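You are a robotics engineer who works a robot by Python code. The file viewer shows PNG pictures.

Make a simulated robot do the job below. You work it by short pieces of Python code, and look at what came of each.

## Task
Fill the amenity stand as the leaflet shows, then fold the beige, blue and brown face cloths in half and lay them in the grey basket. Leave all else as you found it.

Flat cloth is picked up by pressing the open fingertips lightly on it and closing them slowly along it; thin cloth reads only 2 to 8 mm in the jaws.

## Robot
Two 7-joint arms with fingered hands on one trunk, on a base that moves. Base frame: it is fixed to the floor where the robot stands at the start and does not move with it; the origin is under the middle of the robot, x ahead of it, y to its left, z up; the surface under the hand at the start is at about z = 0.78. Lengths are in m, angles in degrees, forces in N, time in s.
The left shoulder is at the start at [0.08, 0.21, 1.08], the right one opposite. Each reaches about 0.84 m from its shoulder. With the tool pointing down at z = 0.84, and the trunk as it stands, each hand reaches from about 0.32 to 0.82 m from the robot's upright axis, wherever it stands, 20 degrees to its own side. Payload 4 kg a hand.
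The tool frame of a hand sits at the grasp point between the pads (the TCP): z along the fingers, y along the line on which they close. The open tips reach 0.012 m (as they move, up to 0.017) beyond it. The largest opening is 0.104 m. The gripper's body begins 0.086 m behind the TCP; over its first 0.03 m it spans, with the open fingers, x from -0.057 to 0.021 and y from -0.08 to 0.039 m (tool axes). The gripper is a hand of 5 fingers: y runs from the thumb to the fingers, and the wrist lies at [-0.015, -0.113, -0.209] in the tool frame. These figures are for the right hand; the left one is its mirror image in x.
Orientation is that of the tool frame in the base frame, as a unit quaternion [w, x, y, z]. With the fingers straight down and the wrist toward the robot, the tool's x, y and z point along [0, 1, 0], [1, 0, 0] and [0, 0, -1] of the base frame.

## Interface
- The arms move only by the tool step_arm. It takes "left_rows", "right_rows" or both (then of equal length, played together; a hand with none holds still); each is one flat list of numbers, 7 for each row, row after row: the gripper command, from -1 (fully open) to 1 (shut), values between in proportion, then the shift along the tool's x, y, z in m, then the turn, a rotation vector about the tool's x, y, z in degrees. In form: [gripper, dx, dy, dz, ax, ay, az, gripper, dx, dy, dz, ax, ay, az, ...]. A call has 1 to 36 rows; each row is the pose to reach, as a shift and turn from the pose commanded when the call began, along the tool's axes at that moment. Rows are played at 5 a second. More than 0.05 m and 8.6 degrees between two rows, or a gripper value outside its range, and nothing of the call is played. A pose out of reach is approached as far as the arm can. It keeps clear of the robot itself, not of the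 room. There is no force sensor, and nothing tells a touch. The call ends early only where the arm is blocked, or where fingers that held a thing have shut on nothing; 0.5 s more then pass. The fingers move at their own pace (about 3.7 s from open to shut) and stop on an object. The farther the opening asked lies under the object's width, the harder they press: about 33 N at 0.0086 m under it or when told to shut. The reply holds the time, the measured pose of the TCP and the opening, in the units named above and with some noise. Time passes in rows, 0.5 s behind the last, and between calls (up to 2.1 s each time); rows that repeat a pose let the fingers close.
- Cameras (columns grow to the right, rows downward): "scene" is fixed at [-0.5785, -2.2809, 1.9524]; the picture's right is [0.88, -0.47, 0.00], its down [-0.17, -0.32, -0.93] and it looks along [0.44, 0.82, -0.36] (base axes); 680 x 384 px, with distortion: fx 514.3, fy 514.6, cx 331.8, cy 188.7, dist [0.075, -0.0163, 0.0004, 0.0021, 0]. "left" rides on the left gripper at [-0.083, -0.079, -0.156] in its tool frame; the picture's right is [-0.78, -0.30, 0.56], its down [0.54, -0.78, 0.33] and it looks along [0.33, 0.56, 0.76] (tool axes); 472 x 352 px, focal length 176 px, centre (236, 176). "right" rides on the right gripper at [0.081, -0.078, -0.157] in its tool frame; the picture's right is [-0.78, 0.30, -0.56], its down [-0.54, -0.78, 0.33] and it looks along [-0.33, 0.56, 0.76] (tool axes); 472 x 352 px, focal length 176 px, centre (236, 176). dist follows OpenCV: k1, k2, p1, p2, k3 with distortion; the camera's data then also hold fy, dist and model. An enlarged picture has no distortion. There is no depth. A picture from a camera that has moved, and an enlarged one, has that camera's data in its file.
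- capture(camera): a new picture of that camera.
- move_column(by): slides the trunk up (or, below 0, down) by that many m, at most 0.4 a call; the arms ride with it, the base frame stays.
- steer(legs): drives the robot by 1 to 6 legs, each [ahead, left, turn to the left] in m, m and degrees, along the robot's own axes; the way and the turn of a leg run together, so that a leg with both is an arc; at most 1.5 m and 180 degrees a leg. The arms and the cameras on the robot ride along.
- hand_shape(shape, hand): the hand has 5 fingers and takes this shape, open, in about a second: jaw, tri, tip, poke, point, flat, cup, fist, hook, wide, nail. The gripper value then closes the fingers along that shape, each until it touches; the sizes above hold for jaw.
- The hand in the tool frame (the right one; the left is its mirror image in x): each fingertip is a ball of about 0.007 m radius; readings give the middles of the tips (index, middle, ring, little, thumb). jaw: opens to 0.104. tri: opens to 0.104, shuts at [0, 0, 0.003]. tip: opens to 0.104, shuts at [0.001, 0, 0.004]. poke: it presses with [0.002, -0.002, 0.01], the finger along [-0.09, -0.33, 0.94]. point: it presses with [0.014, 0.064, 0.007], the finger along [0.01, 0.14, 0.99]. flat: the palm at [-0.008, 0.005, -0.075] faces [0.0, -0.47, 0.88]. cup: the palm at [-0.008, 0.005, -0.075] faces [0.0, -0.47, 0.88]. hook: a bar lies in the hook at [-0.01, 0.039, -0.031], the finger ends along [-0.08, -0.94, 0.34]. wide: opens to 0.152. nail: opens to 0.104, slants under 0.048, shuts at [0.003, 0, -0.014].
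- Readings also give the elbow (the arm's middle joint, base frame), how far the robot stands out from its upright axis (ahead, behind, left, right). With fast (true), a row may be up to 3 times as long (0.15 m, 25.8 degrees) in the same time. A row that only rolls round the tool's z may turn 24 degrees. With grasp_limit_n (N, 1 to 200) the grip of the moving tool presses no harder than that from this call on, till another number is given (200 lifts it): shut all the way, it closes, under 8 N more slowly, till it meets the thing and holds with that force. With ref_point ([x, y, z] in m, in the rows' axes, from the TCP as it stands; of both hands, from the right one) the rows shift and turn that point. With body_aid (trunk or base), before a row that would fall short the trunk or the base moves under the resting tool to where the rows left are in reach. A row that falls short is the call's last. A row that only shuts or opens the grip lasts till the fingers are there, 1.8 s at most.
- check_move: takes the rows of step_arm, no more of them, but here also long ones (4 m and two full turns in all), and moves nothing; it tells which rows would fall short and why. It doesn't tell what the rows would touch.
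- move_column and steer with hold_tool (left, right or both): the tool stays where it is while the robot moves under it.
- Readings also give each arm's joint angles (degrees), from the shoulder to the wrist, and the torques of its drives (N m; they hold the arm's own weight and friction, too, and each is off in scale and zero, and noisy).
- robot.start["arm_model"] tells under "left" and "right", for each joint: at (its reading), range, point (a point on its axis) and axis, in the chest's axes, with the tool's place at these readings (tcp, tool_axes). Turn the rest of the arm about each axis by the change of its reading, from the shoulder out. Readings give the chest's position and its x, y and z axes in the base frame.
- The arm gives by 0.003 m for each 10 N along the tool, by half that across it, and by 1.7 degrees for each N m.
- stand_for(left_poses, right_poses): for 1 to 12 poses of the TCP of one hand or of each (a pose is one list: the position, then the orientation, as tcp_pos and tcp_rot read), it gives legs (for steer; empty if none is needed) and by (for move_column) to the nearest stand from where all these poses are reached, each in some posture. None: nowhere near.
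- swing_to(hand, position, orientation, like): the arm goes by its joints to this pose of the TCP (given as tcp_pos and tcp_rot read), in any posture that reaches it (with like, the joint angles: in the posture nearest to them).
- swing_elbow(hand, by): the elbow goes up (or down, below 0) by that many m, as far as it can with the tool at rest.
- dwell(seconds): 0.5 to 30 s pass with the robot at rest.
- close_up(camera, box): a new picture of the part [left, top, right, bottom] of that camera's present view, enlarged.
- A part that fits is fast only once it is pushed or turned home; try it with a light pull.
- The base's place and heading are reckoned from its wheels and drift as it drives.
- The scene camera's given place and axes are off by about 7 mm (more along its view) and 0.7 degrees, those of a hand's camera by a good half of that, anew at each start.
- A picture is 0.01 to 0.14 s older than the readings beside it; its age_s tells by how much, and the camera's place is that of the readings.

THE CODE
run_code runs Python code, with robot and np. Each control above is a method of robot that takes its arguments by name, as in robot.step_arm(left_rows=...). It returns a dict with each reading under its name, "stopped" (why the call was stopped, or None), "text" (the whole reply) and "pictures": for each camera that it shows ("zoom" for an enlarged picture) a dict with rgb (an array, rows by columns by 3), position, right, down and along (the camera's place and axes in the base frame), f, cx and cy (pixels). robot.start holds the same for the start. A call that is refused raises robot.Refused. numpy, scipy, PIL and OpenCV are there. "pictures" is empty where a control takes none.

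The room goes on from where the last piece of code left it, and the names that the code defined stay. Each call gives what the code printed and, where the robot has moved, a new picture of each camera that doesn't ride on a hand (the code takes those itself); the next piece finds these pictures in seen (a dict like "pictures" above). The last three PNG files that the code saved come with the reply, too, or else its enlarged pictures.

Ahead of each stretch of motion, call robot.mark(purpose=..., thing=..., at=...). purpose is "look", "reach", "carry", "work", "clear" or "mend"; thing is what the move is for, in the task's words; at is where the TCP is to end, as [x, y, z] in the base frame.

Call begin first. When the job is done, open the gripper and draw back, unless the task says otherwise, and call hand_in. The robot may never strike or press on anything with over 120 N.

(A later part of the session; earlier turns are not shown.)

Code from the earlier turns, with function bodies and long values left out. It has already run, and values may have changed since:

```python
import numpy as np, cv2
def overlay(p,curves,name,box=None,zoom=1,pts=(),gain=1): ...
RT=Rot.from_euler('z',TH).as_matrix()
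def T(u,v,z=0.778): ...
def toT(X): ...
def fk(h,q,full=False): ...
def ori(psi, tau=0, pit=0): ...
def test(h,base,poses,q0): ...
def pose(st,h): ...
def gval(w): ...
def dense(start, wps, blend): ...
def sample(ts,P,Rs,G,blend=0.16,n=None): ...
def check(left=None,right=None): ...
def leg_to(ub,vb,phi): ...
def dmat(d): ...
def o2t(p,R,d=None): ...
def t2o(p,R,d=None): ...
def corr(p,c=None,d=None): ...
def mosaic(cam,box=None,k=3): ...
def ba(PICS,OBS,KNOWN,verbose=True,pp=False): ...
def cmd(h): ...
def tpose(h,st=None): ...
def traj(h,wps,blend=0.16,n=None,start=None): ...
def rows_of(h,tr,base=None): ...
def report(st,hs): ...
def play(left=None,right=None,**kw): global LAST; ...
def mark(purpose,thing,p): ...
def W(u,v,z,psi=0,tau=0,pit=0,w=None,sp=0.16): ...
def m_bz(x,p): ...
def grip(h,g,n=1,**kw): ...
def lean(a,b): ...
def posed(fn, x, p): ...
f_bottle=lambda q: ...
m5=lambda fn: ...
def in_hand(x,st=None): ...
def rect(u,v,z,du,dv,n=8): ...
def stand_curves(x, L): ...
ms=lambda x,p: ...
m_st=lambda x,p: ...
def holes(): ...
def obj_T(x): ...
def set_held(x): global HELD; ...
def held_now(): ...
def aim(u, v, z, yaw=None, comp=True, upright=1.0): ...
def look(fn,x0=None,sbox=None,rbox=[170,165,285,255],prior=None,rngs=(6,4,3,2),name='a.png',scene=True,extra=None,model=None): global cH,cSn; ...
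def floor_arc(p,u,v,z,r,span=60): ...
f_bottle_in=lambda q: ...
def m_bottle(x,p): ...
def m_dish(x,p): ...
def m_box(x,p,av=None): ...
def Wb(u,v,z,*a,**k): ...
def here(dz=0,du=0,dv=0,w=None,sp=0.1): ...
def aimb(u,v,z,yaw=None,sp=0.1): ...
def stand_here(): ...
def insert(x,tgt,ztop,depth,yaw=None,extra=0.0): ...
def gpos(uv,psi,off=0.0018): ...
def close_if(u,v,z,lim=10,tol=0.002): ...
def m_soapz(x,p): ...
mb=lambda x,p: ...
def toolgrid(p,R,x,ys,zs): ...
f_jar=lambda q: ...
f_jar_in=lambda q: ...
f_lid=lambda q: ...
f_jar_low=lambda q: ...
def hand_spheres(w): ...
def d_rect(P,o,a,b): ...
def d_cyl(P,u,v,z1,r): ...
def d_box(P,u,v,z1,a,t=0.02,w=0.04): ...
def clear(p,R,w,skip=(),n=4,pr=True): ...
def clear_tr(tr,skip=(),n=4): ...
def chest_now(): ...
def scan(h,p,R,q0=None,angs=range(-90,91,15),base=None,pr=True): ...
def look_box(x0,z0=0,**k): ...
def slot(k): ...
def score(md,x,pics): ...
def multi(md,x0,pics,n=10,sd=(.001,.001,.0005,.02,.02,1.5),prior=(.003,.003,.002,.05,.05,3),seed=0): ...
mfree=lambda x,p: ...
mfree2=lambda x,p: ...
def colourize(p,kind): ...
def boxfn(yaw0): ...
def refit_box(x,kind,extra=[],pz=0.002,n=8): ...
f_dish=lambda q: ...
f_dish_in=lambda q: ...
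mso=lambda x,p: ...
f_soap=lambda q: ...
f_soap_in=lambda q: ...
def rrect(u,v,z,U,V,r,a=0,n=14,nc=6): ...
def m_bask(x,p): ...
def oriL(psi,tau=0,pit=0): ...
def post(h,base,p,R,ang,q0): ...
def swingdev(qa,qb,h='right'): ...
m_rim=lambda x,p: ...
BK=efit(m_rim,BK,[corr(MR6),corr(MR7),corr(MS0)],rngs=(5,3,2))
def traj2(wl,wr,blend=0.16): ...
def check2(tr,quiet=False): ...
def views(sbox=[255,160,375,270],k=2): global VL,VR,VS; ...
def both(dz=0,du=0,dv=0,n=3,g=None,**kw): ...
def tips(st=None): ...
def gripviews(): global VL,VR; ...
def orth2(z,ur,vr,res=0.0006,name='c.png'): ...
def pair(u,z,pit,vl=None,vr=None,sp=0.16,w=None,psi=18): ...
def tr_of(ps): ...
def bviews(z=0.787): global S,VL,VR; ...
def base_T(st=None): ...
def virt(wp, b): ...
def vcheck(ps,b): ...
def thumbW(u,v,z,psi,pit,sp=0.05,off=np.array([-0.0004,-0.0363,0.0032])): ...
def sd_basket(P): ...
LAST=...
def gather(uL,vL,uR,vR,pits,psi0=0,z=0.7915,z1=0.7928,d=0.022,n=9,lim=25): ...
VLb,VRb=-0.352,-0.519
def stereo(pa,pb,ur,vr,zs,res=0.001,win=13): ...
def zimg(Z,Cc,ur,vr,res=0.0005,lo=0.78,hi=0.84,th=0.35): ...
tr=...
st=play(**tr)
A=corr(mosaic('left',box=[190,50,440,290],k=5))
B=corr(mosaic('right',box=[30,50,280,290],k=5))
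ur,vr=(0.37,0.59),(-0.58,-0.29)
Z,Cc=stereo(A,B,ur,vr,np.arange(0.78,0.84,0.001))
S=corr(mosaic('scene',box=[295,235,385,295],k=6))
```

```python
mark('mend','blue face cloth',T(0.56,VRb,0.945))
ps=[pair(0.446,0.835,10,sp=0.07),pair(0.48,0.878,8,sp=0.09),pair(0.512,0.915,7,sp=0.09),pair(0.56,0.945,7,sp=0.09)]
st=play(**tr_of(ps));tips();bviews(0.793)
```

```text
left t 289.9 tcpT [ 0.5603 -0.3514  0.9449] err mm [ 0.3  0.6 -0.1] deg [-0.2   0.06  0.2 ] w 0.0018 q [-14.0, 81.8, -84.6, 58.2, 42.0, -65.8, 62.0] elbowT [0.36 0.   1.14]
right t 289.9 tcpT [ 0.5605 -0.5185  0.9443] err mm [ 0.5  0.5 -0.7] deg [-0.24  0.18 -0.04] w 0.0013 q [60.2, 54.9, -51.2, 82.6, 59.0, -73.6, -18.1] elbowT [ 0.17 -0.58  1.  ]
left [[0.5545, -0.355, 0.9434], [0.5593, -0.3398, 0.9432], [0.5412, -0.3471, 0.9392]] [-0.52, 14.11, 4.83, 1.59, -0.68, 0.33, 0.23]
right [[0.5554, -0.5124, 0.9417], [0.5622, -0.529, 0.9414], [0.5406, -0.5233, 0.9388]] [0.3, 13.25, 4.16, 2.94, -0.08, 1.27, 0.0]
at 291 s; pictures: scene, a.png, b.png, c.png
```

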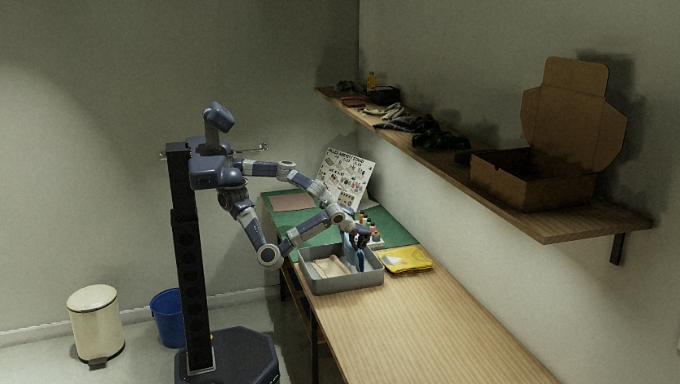

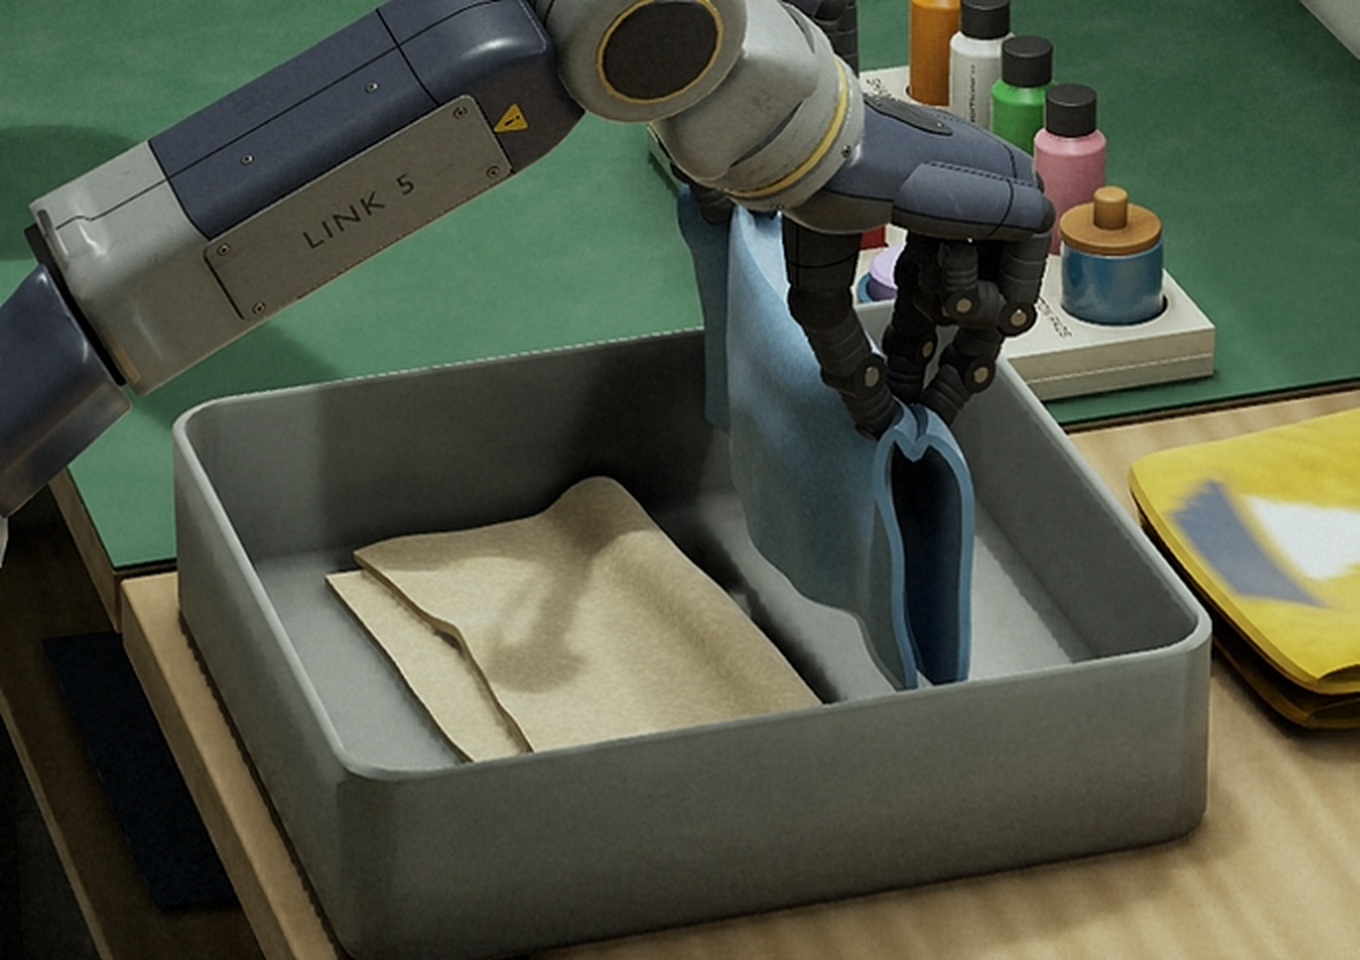

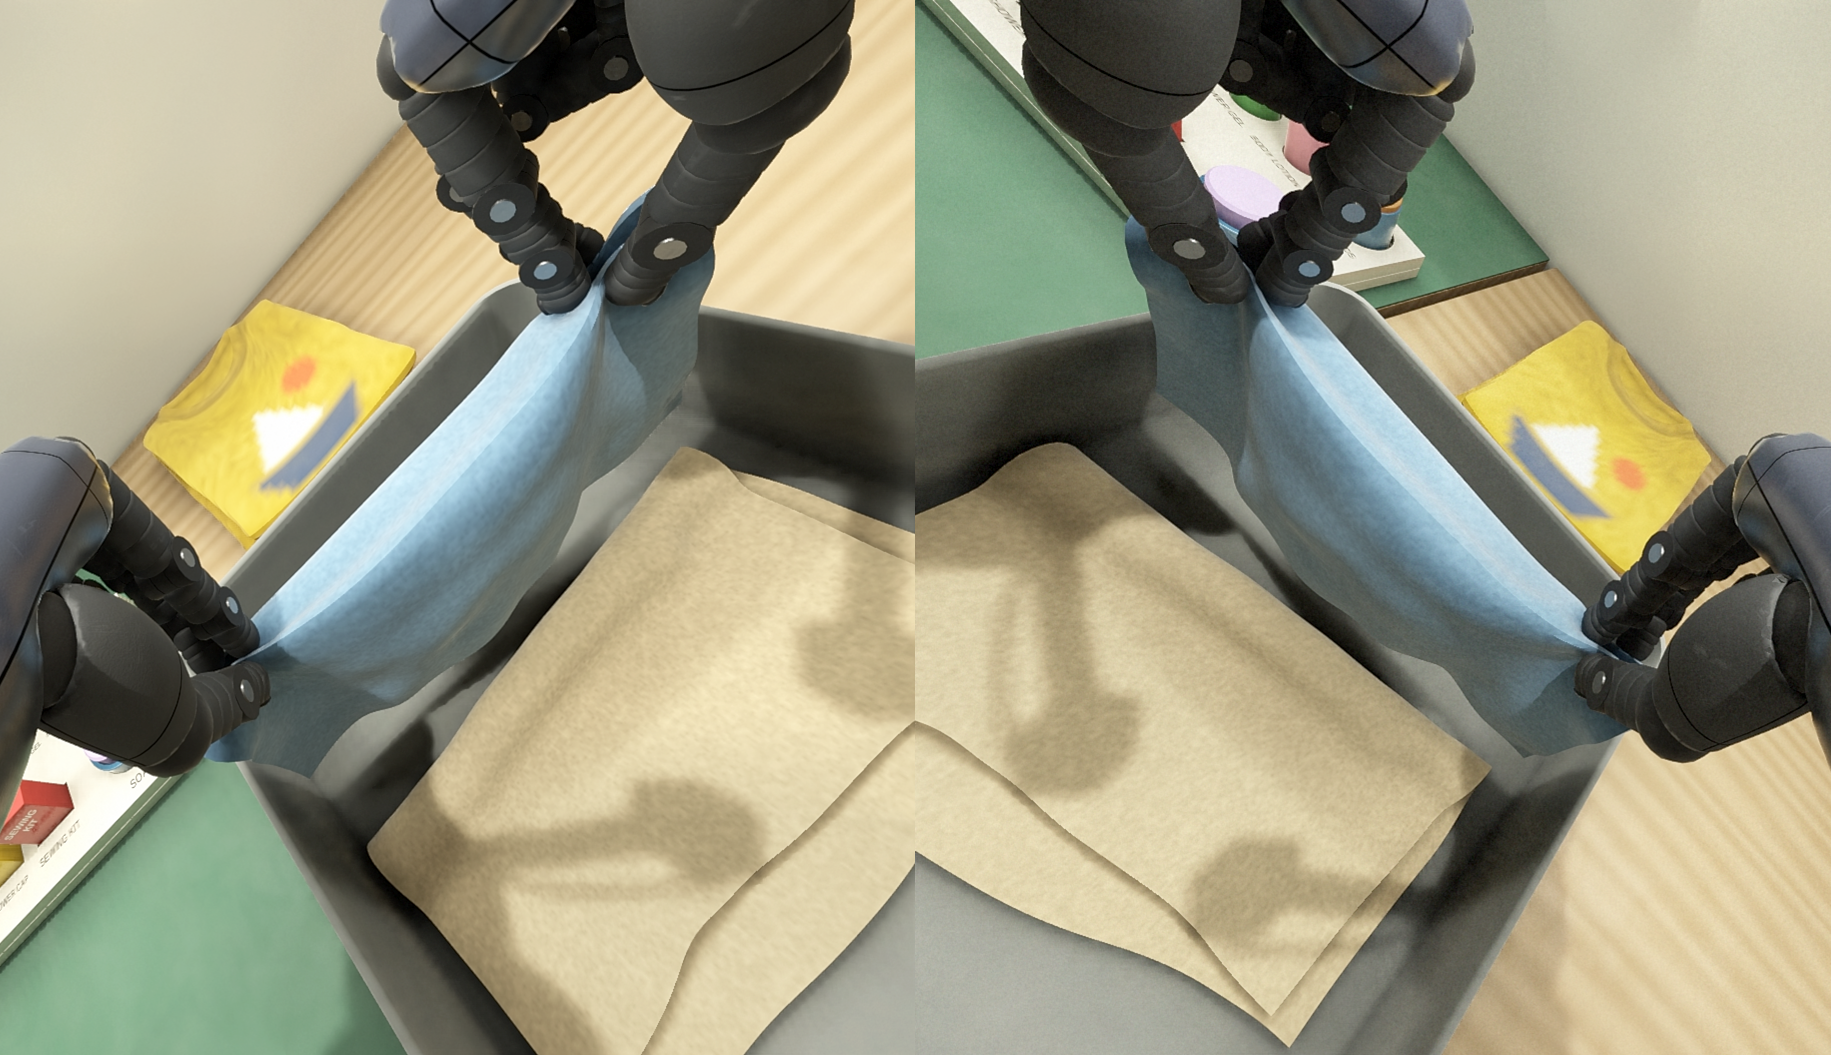

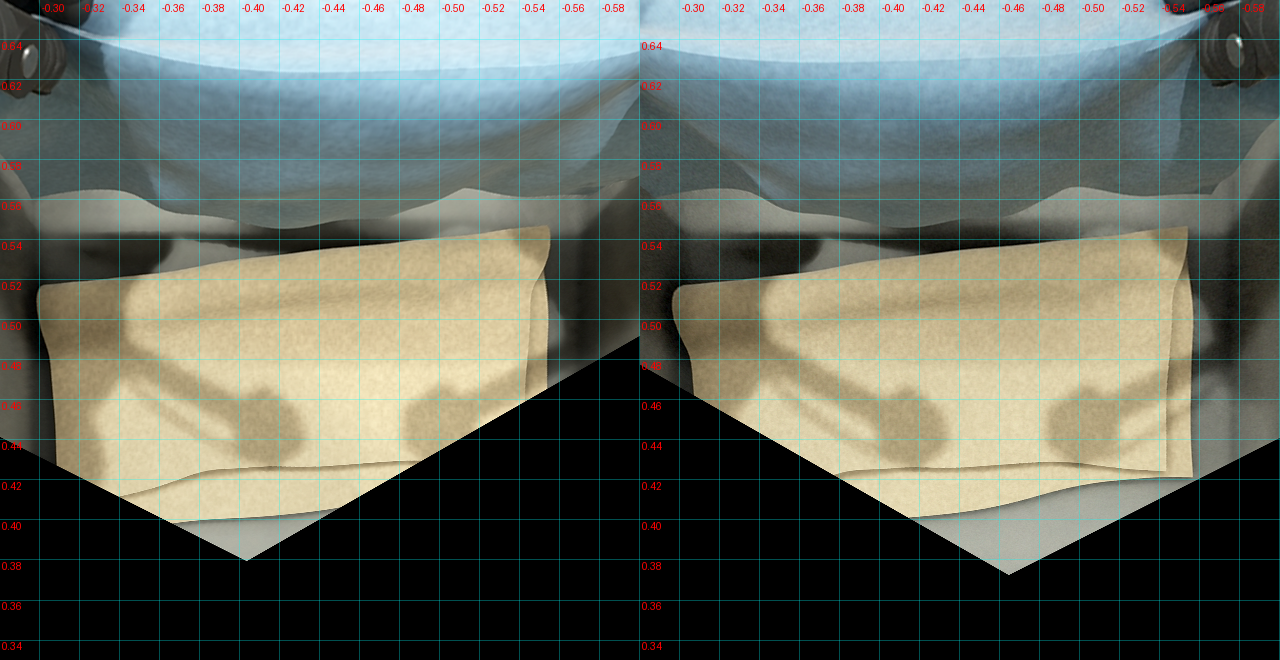

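```python
mark('carry','blue face cloth',T(0.556,VRb,0.826))
ps=[pair(0.63,0.93,13,sp=0.1),pair(0.662,0.905,16,sp=0.07),pair(0.634,0.887,16,sp=0.06),pair(0.594,0.861,16,sp=0.07),pair(0.556,0.826,16,sp=0.07)]
tr=tr_of(ps)
clear_tr(tr['right']);clear_tr([(T(toT(p)[0],2*-0.4365-toT(p)[1],p[2]),Rr,g) for (p,_,g),(_,Rr,_) in zip(tr['left'],tr['right'])],n=1)
if check2(tr):
    st=play(**tr);tips();bviews(0.793)
```

```text
[(9.7, 'basket', 'little0', 19), (30.9, 'mat', 'thumb0', 19), (254.9, 'stand', 'index1', 18), (262.4, 'wallB', 'middle1', 7)]
[(8.1, 'basket', 'little0', 19)]
['every row is in reach']
left t 295.5 tcpT [ 0.5567 -0.351   0.8255] err mm [ 0.7  1.  -0.5] deg [-0.03  0.16 -0.15] w 0.0018 q [-14.5, 67.3, -92.5, 56.1, 17.4, -54.2, 80.8] elbowT [0.34 0.01 1.06]
right t 295.5 tcpT [ 0.5567 -0.5187  0.8246] err mm [ 0.7  0.3 -1.4] deg [0.29 0.03 0.08] w 0.0013 q [65.1, 34.9, -52.0, 77.9, 57.7, -55.7, -38.9] elbowT [ 0.12 -0.52  0.93]
left [[0.5511, -0.3547, 0.8234], [0.5558, -0.3395, 0.8231], [0.5385, -0.3472, 0.8169]] [-0.89, 12.92, 4.67, 2.37, -0.81, 0.1, 0.2]
right [[0.5521, -0.5124, 0.8216], [0.5589, -0.529, 0.8215], [0.5388, -0.5233, 0.8157]] [0.24, 10.33, 2.8, 4.96, 0.29, 1.29, -0.01]
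at 296 s; pictures: scene, a.png, b.png, c.png
```

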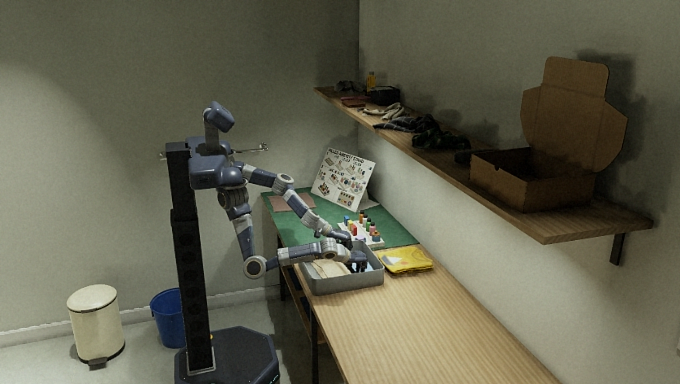

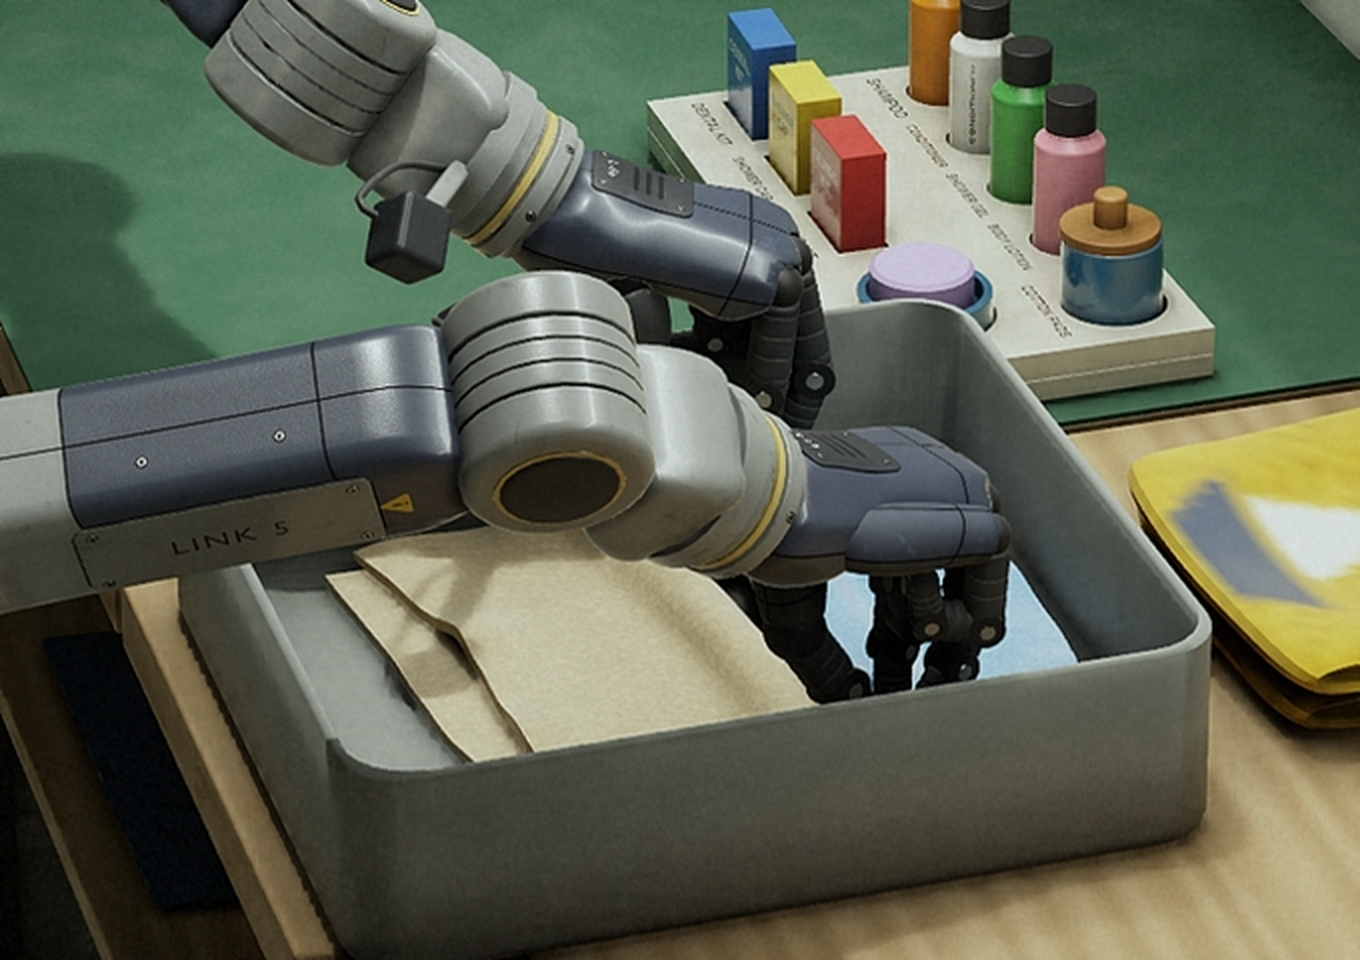

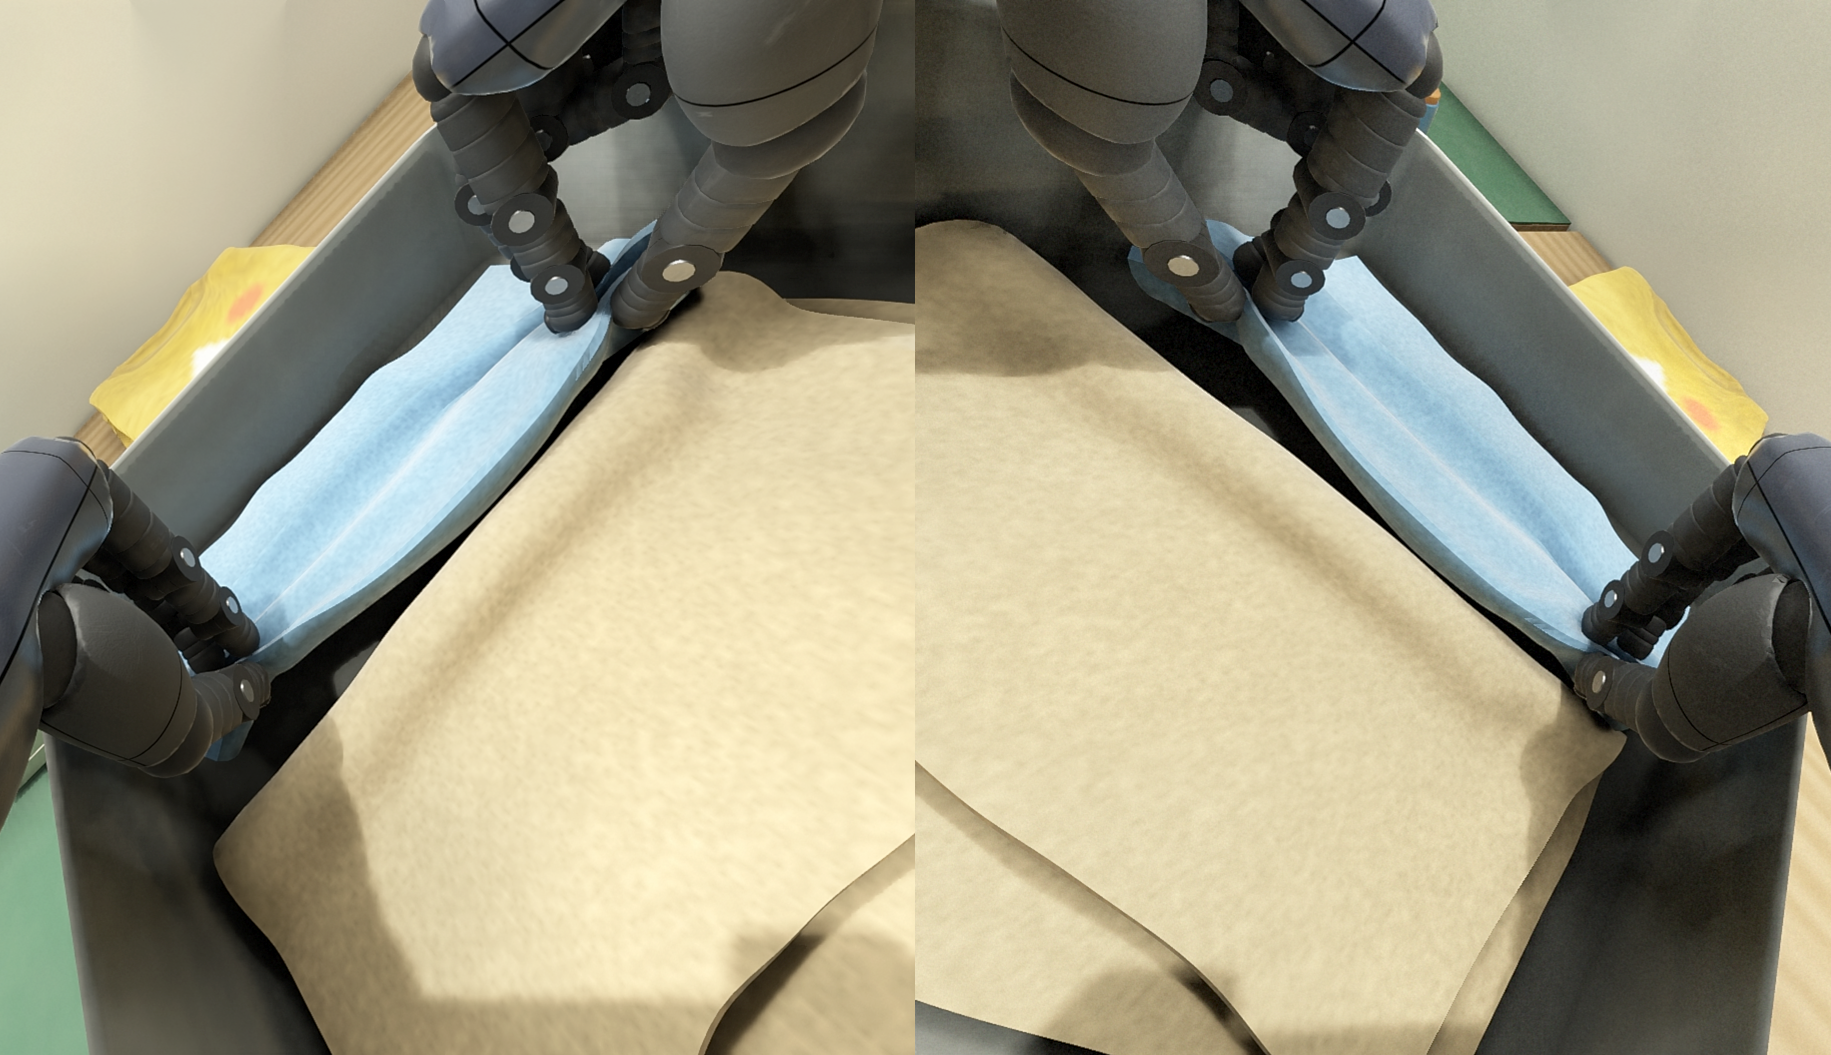

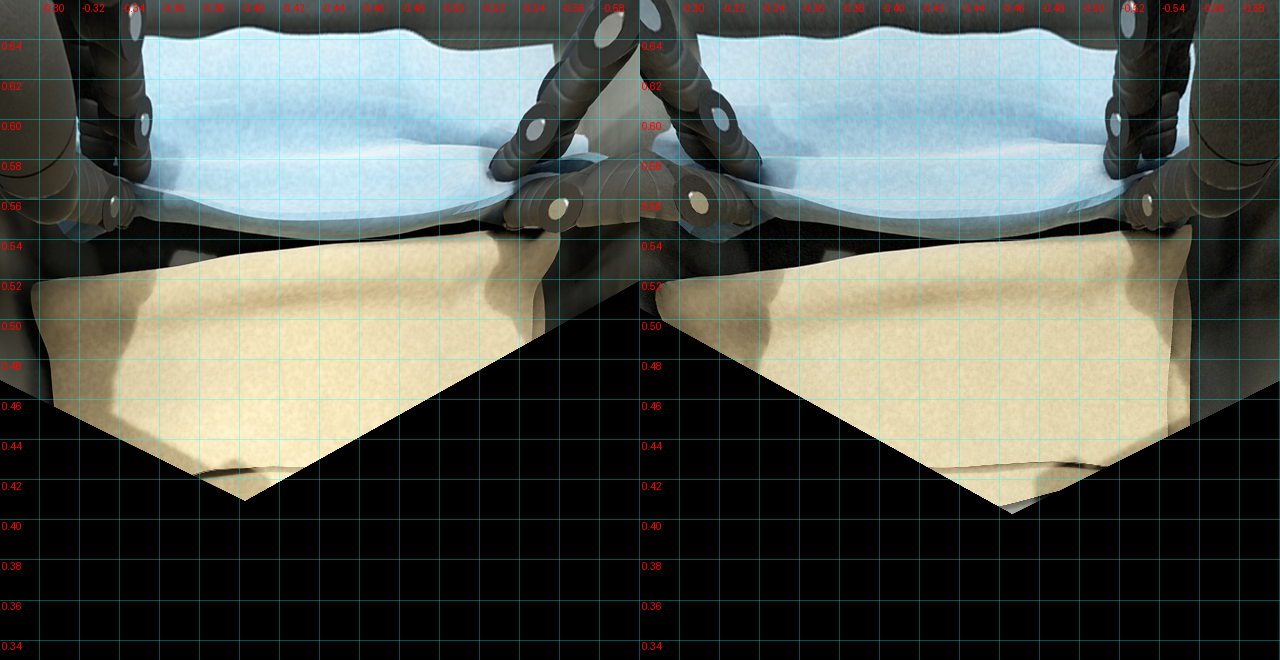

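```python
mark('clear','blue face cloth',T(0.50,VRb,0.90))
tr=tr_of([pair(0.545,0.822,12,sp=0.035)])
n=8
for h,v0,ps in(('left',VLb,-18),('right',VRb,18)):
    for i in range(1,n+1):
        s=np.clip((i-1)/(n-1),0,1)
        tr[h].append((T(0.545-0.016*s,v0+0.003*s*np.sign(ps),0.822+0.002*s),ori(ps,0,12-10*s),gval(0.04)))
st=play(**tr)
st=play(**traj2([W(0.527,VLb-0.003,0.86,-18,0,2,sp=0.1),W(0.505,VLb-0.003,0.90,-18,0,2,sp=0.1)],[W(0.527,VRb+0.001,0.86,18,0,2,sp=0.1),W(0.505,VRb-0.001,0.90,18,0,2,sp=0.1)]))
bviews(0.793)
```

```text
left t 299.5 tcpT [ 0.5291 -0.3545  0.8239] err mm [ 0.1  0.5 -0.1] deg [-0.    0.03 -0.05] w 0.04 q [-17.5, 70.4, -87.8, 52.0, 37.1, -59.1, 66.1] elbowT [ 0.34 -0.01  1.08]
right t 299.5 tcpT [ 0.5295 -0.5157  0.8227] err mm [ 0.5  0.3 -1.3] deg [-0.21  0.29  0.05] w 0.0412 q [63.6, 40.4, -55.7, 80.2, 50.2, -67.7, -26.2] elbowT [ 0.13 -0.54  0.94]
left t 301.5 tcpT [ 0.5048 -0.3537  0.8999] err mm [-0.2  1.3 -0.1] deg [-0.05 -0.13 -0.05] w 0.04 q [-14.5, 76.6, -84.9, 64.0, 40.2, -70.5, 67.0] elbowT [0.35 0.   1.11]
right t 301.5 tcpT [ 0.5054 -0.5201  0.8989] err mm [ 0.4 -0.1 -1.1] deg [-0.21  0.29  0.05] w 0.0412 q [66.8, 45.7, -53.4, 90.3, 53.7, -78.7, -20.1] elbowT [ 0.13 -0.56  0.96]
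at 301 s; pictures: scene, a.png, b.png, c.png
```

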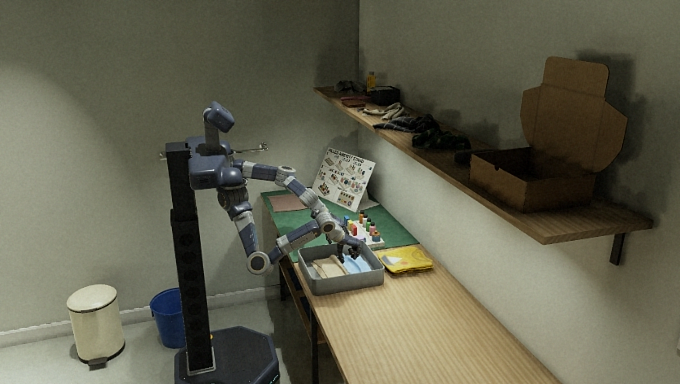

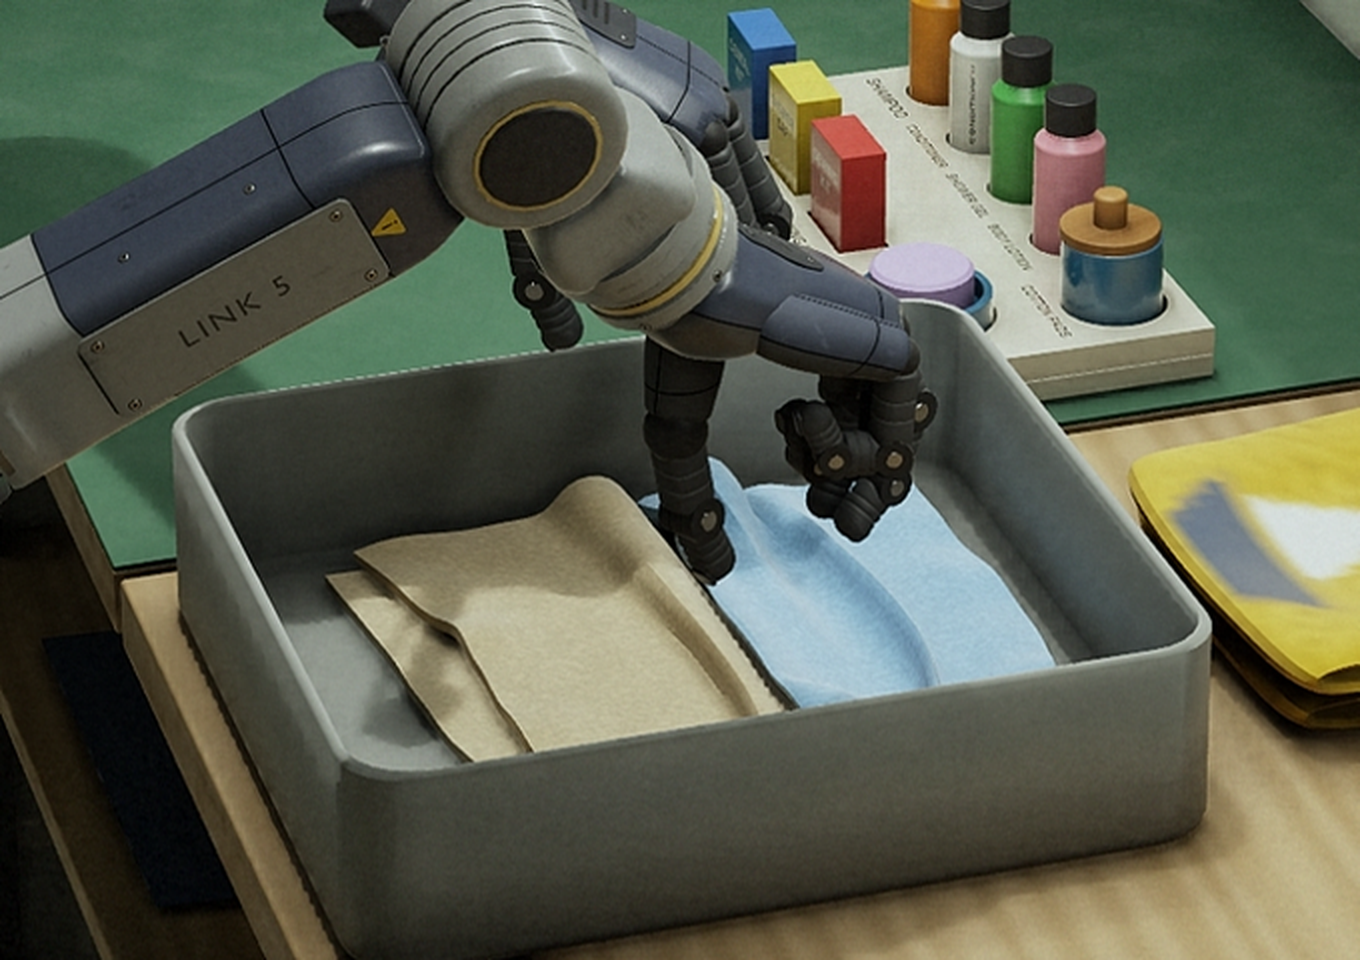

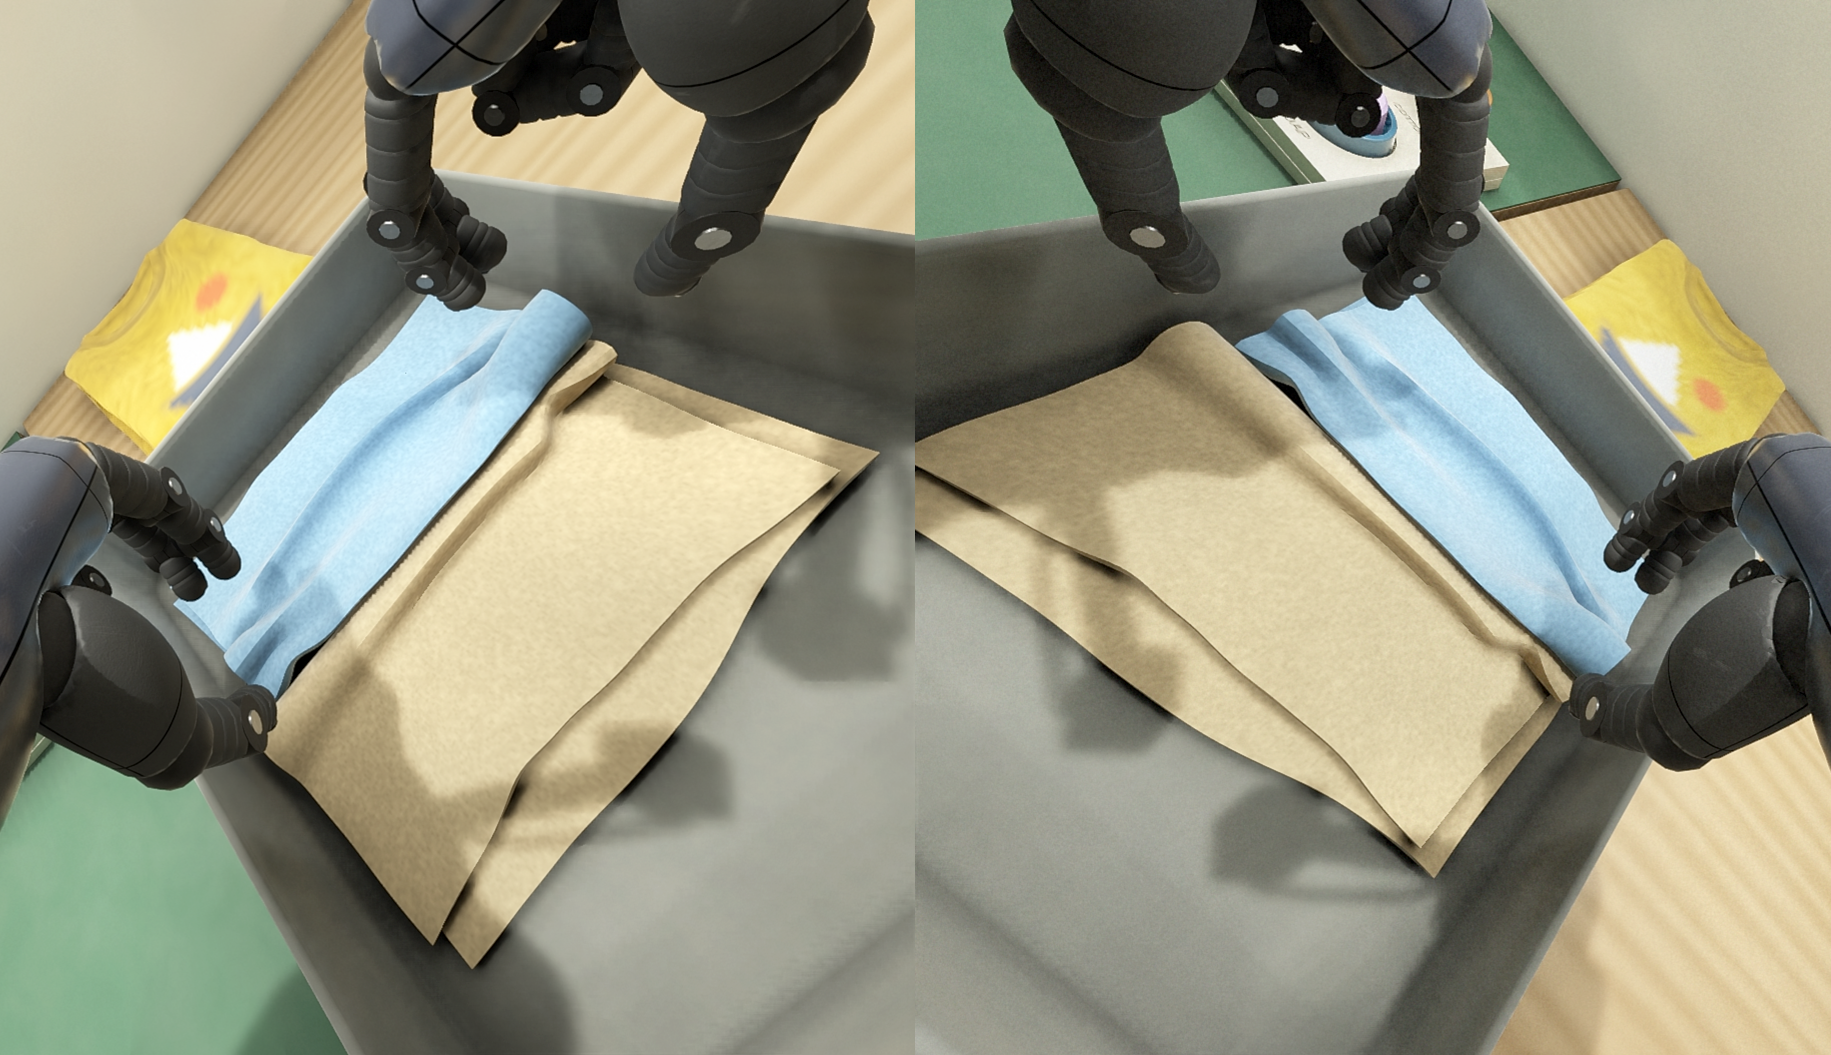

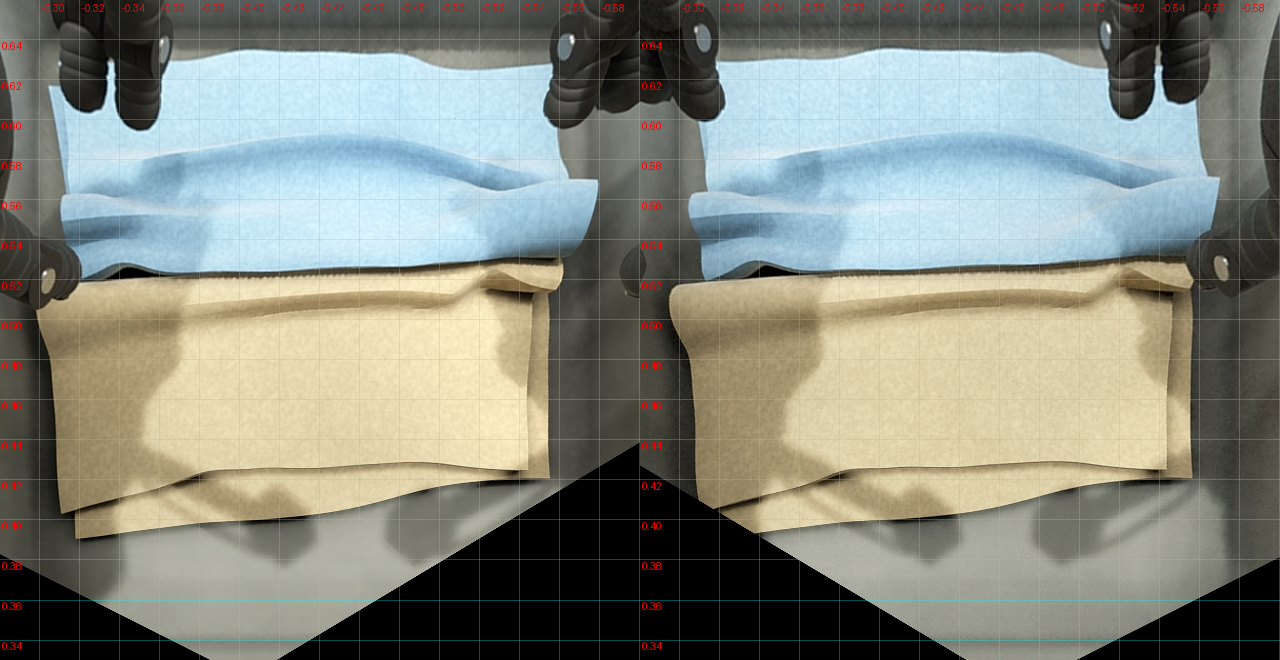

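```python
print(LAST['left_fingertips'][4],LAST['right_fingertips'][4])
oL=np.array(LAST['left_fingertips'][4]);oR=np.array(LAST['right_fingertips'][4])
def mir(tr): return [(T(toT(p)[0],2*-0.4365-toT(p)[1],p[2]),RT@np.diag([1,-1,1.])@RT.T@R@np.diag([-1,1,1.]),g) for p,R,g in tr]
wl=[thumbW(0.436,-0.347,0.835,-18,13,0.12,oL),thumbW(0.434,-0.347,0.7995,-18,15,0.07,oL)]
wr=[thumbW(0.450,-0.522,0.835,18,13,0.12,oR),thumbW(0.448,-0.522,0.7995,18,15,0.07,oR)]
el,er=thumbW(0.409,-0.347,0.7995,-18,13,0.03,oL),thumbW(0.408,-0.522,0.7995,18,13,0.03,oR)
tr=traj2(wl+[el],wr+[er]);clear_tr(tr['right'],n=1);clear_tr(mir(tr['left']),n=1);print(toT(el[0]),toT(er[0]))
if check2(tr):
    mark('mend','beige face cloth',er[0])
    st=play(**traj2(wl,wr));tips()
```

```text
[0.0004, -0.0275, 0.0023] [-0.0002, -0.028, 0.0035]
[(10.1, 'mat', 'thumb0', 8)]
[(8.3, 'basket', 'little0', 7)]
[ 0.4339 -0.3555  0.8079] [ 0.4331 -0.5136  0.8092]
['every row is in reach']
left t 303.5 tcpT [ 0.4585 -0.3542  0.8098] err mm [-0.   1.2  1. ] deg [-0.04  0.06 -0.1 ] w 0.04 q [-14.3, 64.6, -98.6, 72.0, 12.9, -67.8, 92.2] elbowT [0.33 0.01 1.05]
right t 303.5 tcpT [ 0.4728 -0.5133  0.81  ] err mm [ 0.   0.4 -0.1] deg [-0.24  0.22  0.1 ] w 0.0412 q [83.4, 20.4, -56.7, 92.5, 53.5, -64.8, -46.3] elbowT [ 0.06 -0.46  0.9 ]
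left [[0.4812, -0.3709, 0.8128], [0.4872, -0.3547, 0.8128], [0.4339, -0.3458, 0.8004]] [-1.34, 10.67, 4.84, 1.92, -0.61, 0.0, 0.15]
right [[0.4961, -0.4961, 0.8137], [0.4999, -0.5123, 0.8146], [0.4487, -0.5213, 0.8001]] [0.44, 5.88, 1.34, 4.92, 0.37, 1.03, -0.13]
at 303 s; pictures: scene
```

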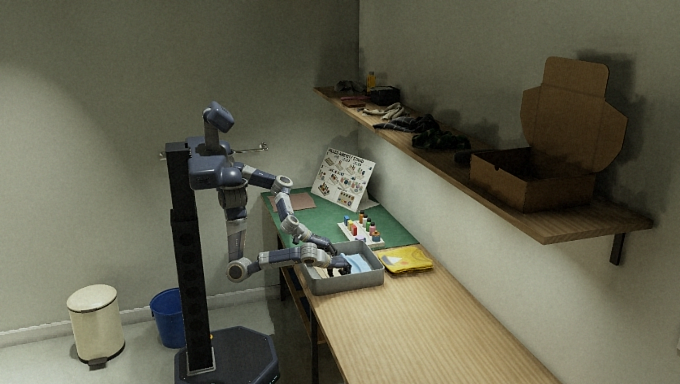

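```python
st=play(**traj2([el],[er]));tips();bviews(0.790)
```

```text
left t 305.9 tcpT [ 0.4343 -0.3545  0.8086] err mm [0.4 1.  0.7] deg [-0.23  0.17 -0.08] w 0.0401 q [-15.0, 63.8, -97.8, 74.8, 13.8, -71.4, 92.1] elbowT [0.33 0.01 1.05]
right t 305.9 tcpT [ 0.4336 -0.5129  0.8092] err mm [ 0.5  0.7 -0. ] deg [-0.35  0.09  0.01] w 0.0418 q [89.9, 13.5, -55.2, 98.7, 49.9, -72.9, -50.7] elbowT [ 0.05 -0.42  0.88]
left [[0.457, -0.3713, 0.8108], [0.463, -0.3551, 0.8108], [0.4094, -0.3461, 0.8001]] [-2.31, 8.58, 4.12, 2.77, -0.19, 0.22, 0.23]
right [[0.457, -0.4956, 0.8119], [0.4608, -0.5119, 0.8129], [0.4079, -0.5218, 0.7991]] [0.6, 4.25, 0.08, 3.98, 0.37, 0.58, 0.01]
at 306 s; pictures: scene, a.png, b.png, c.png
```

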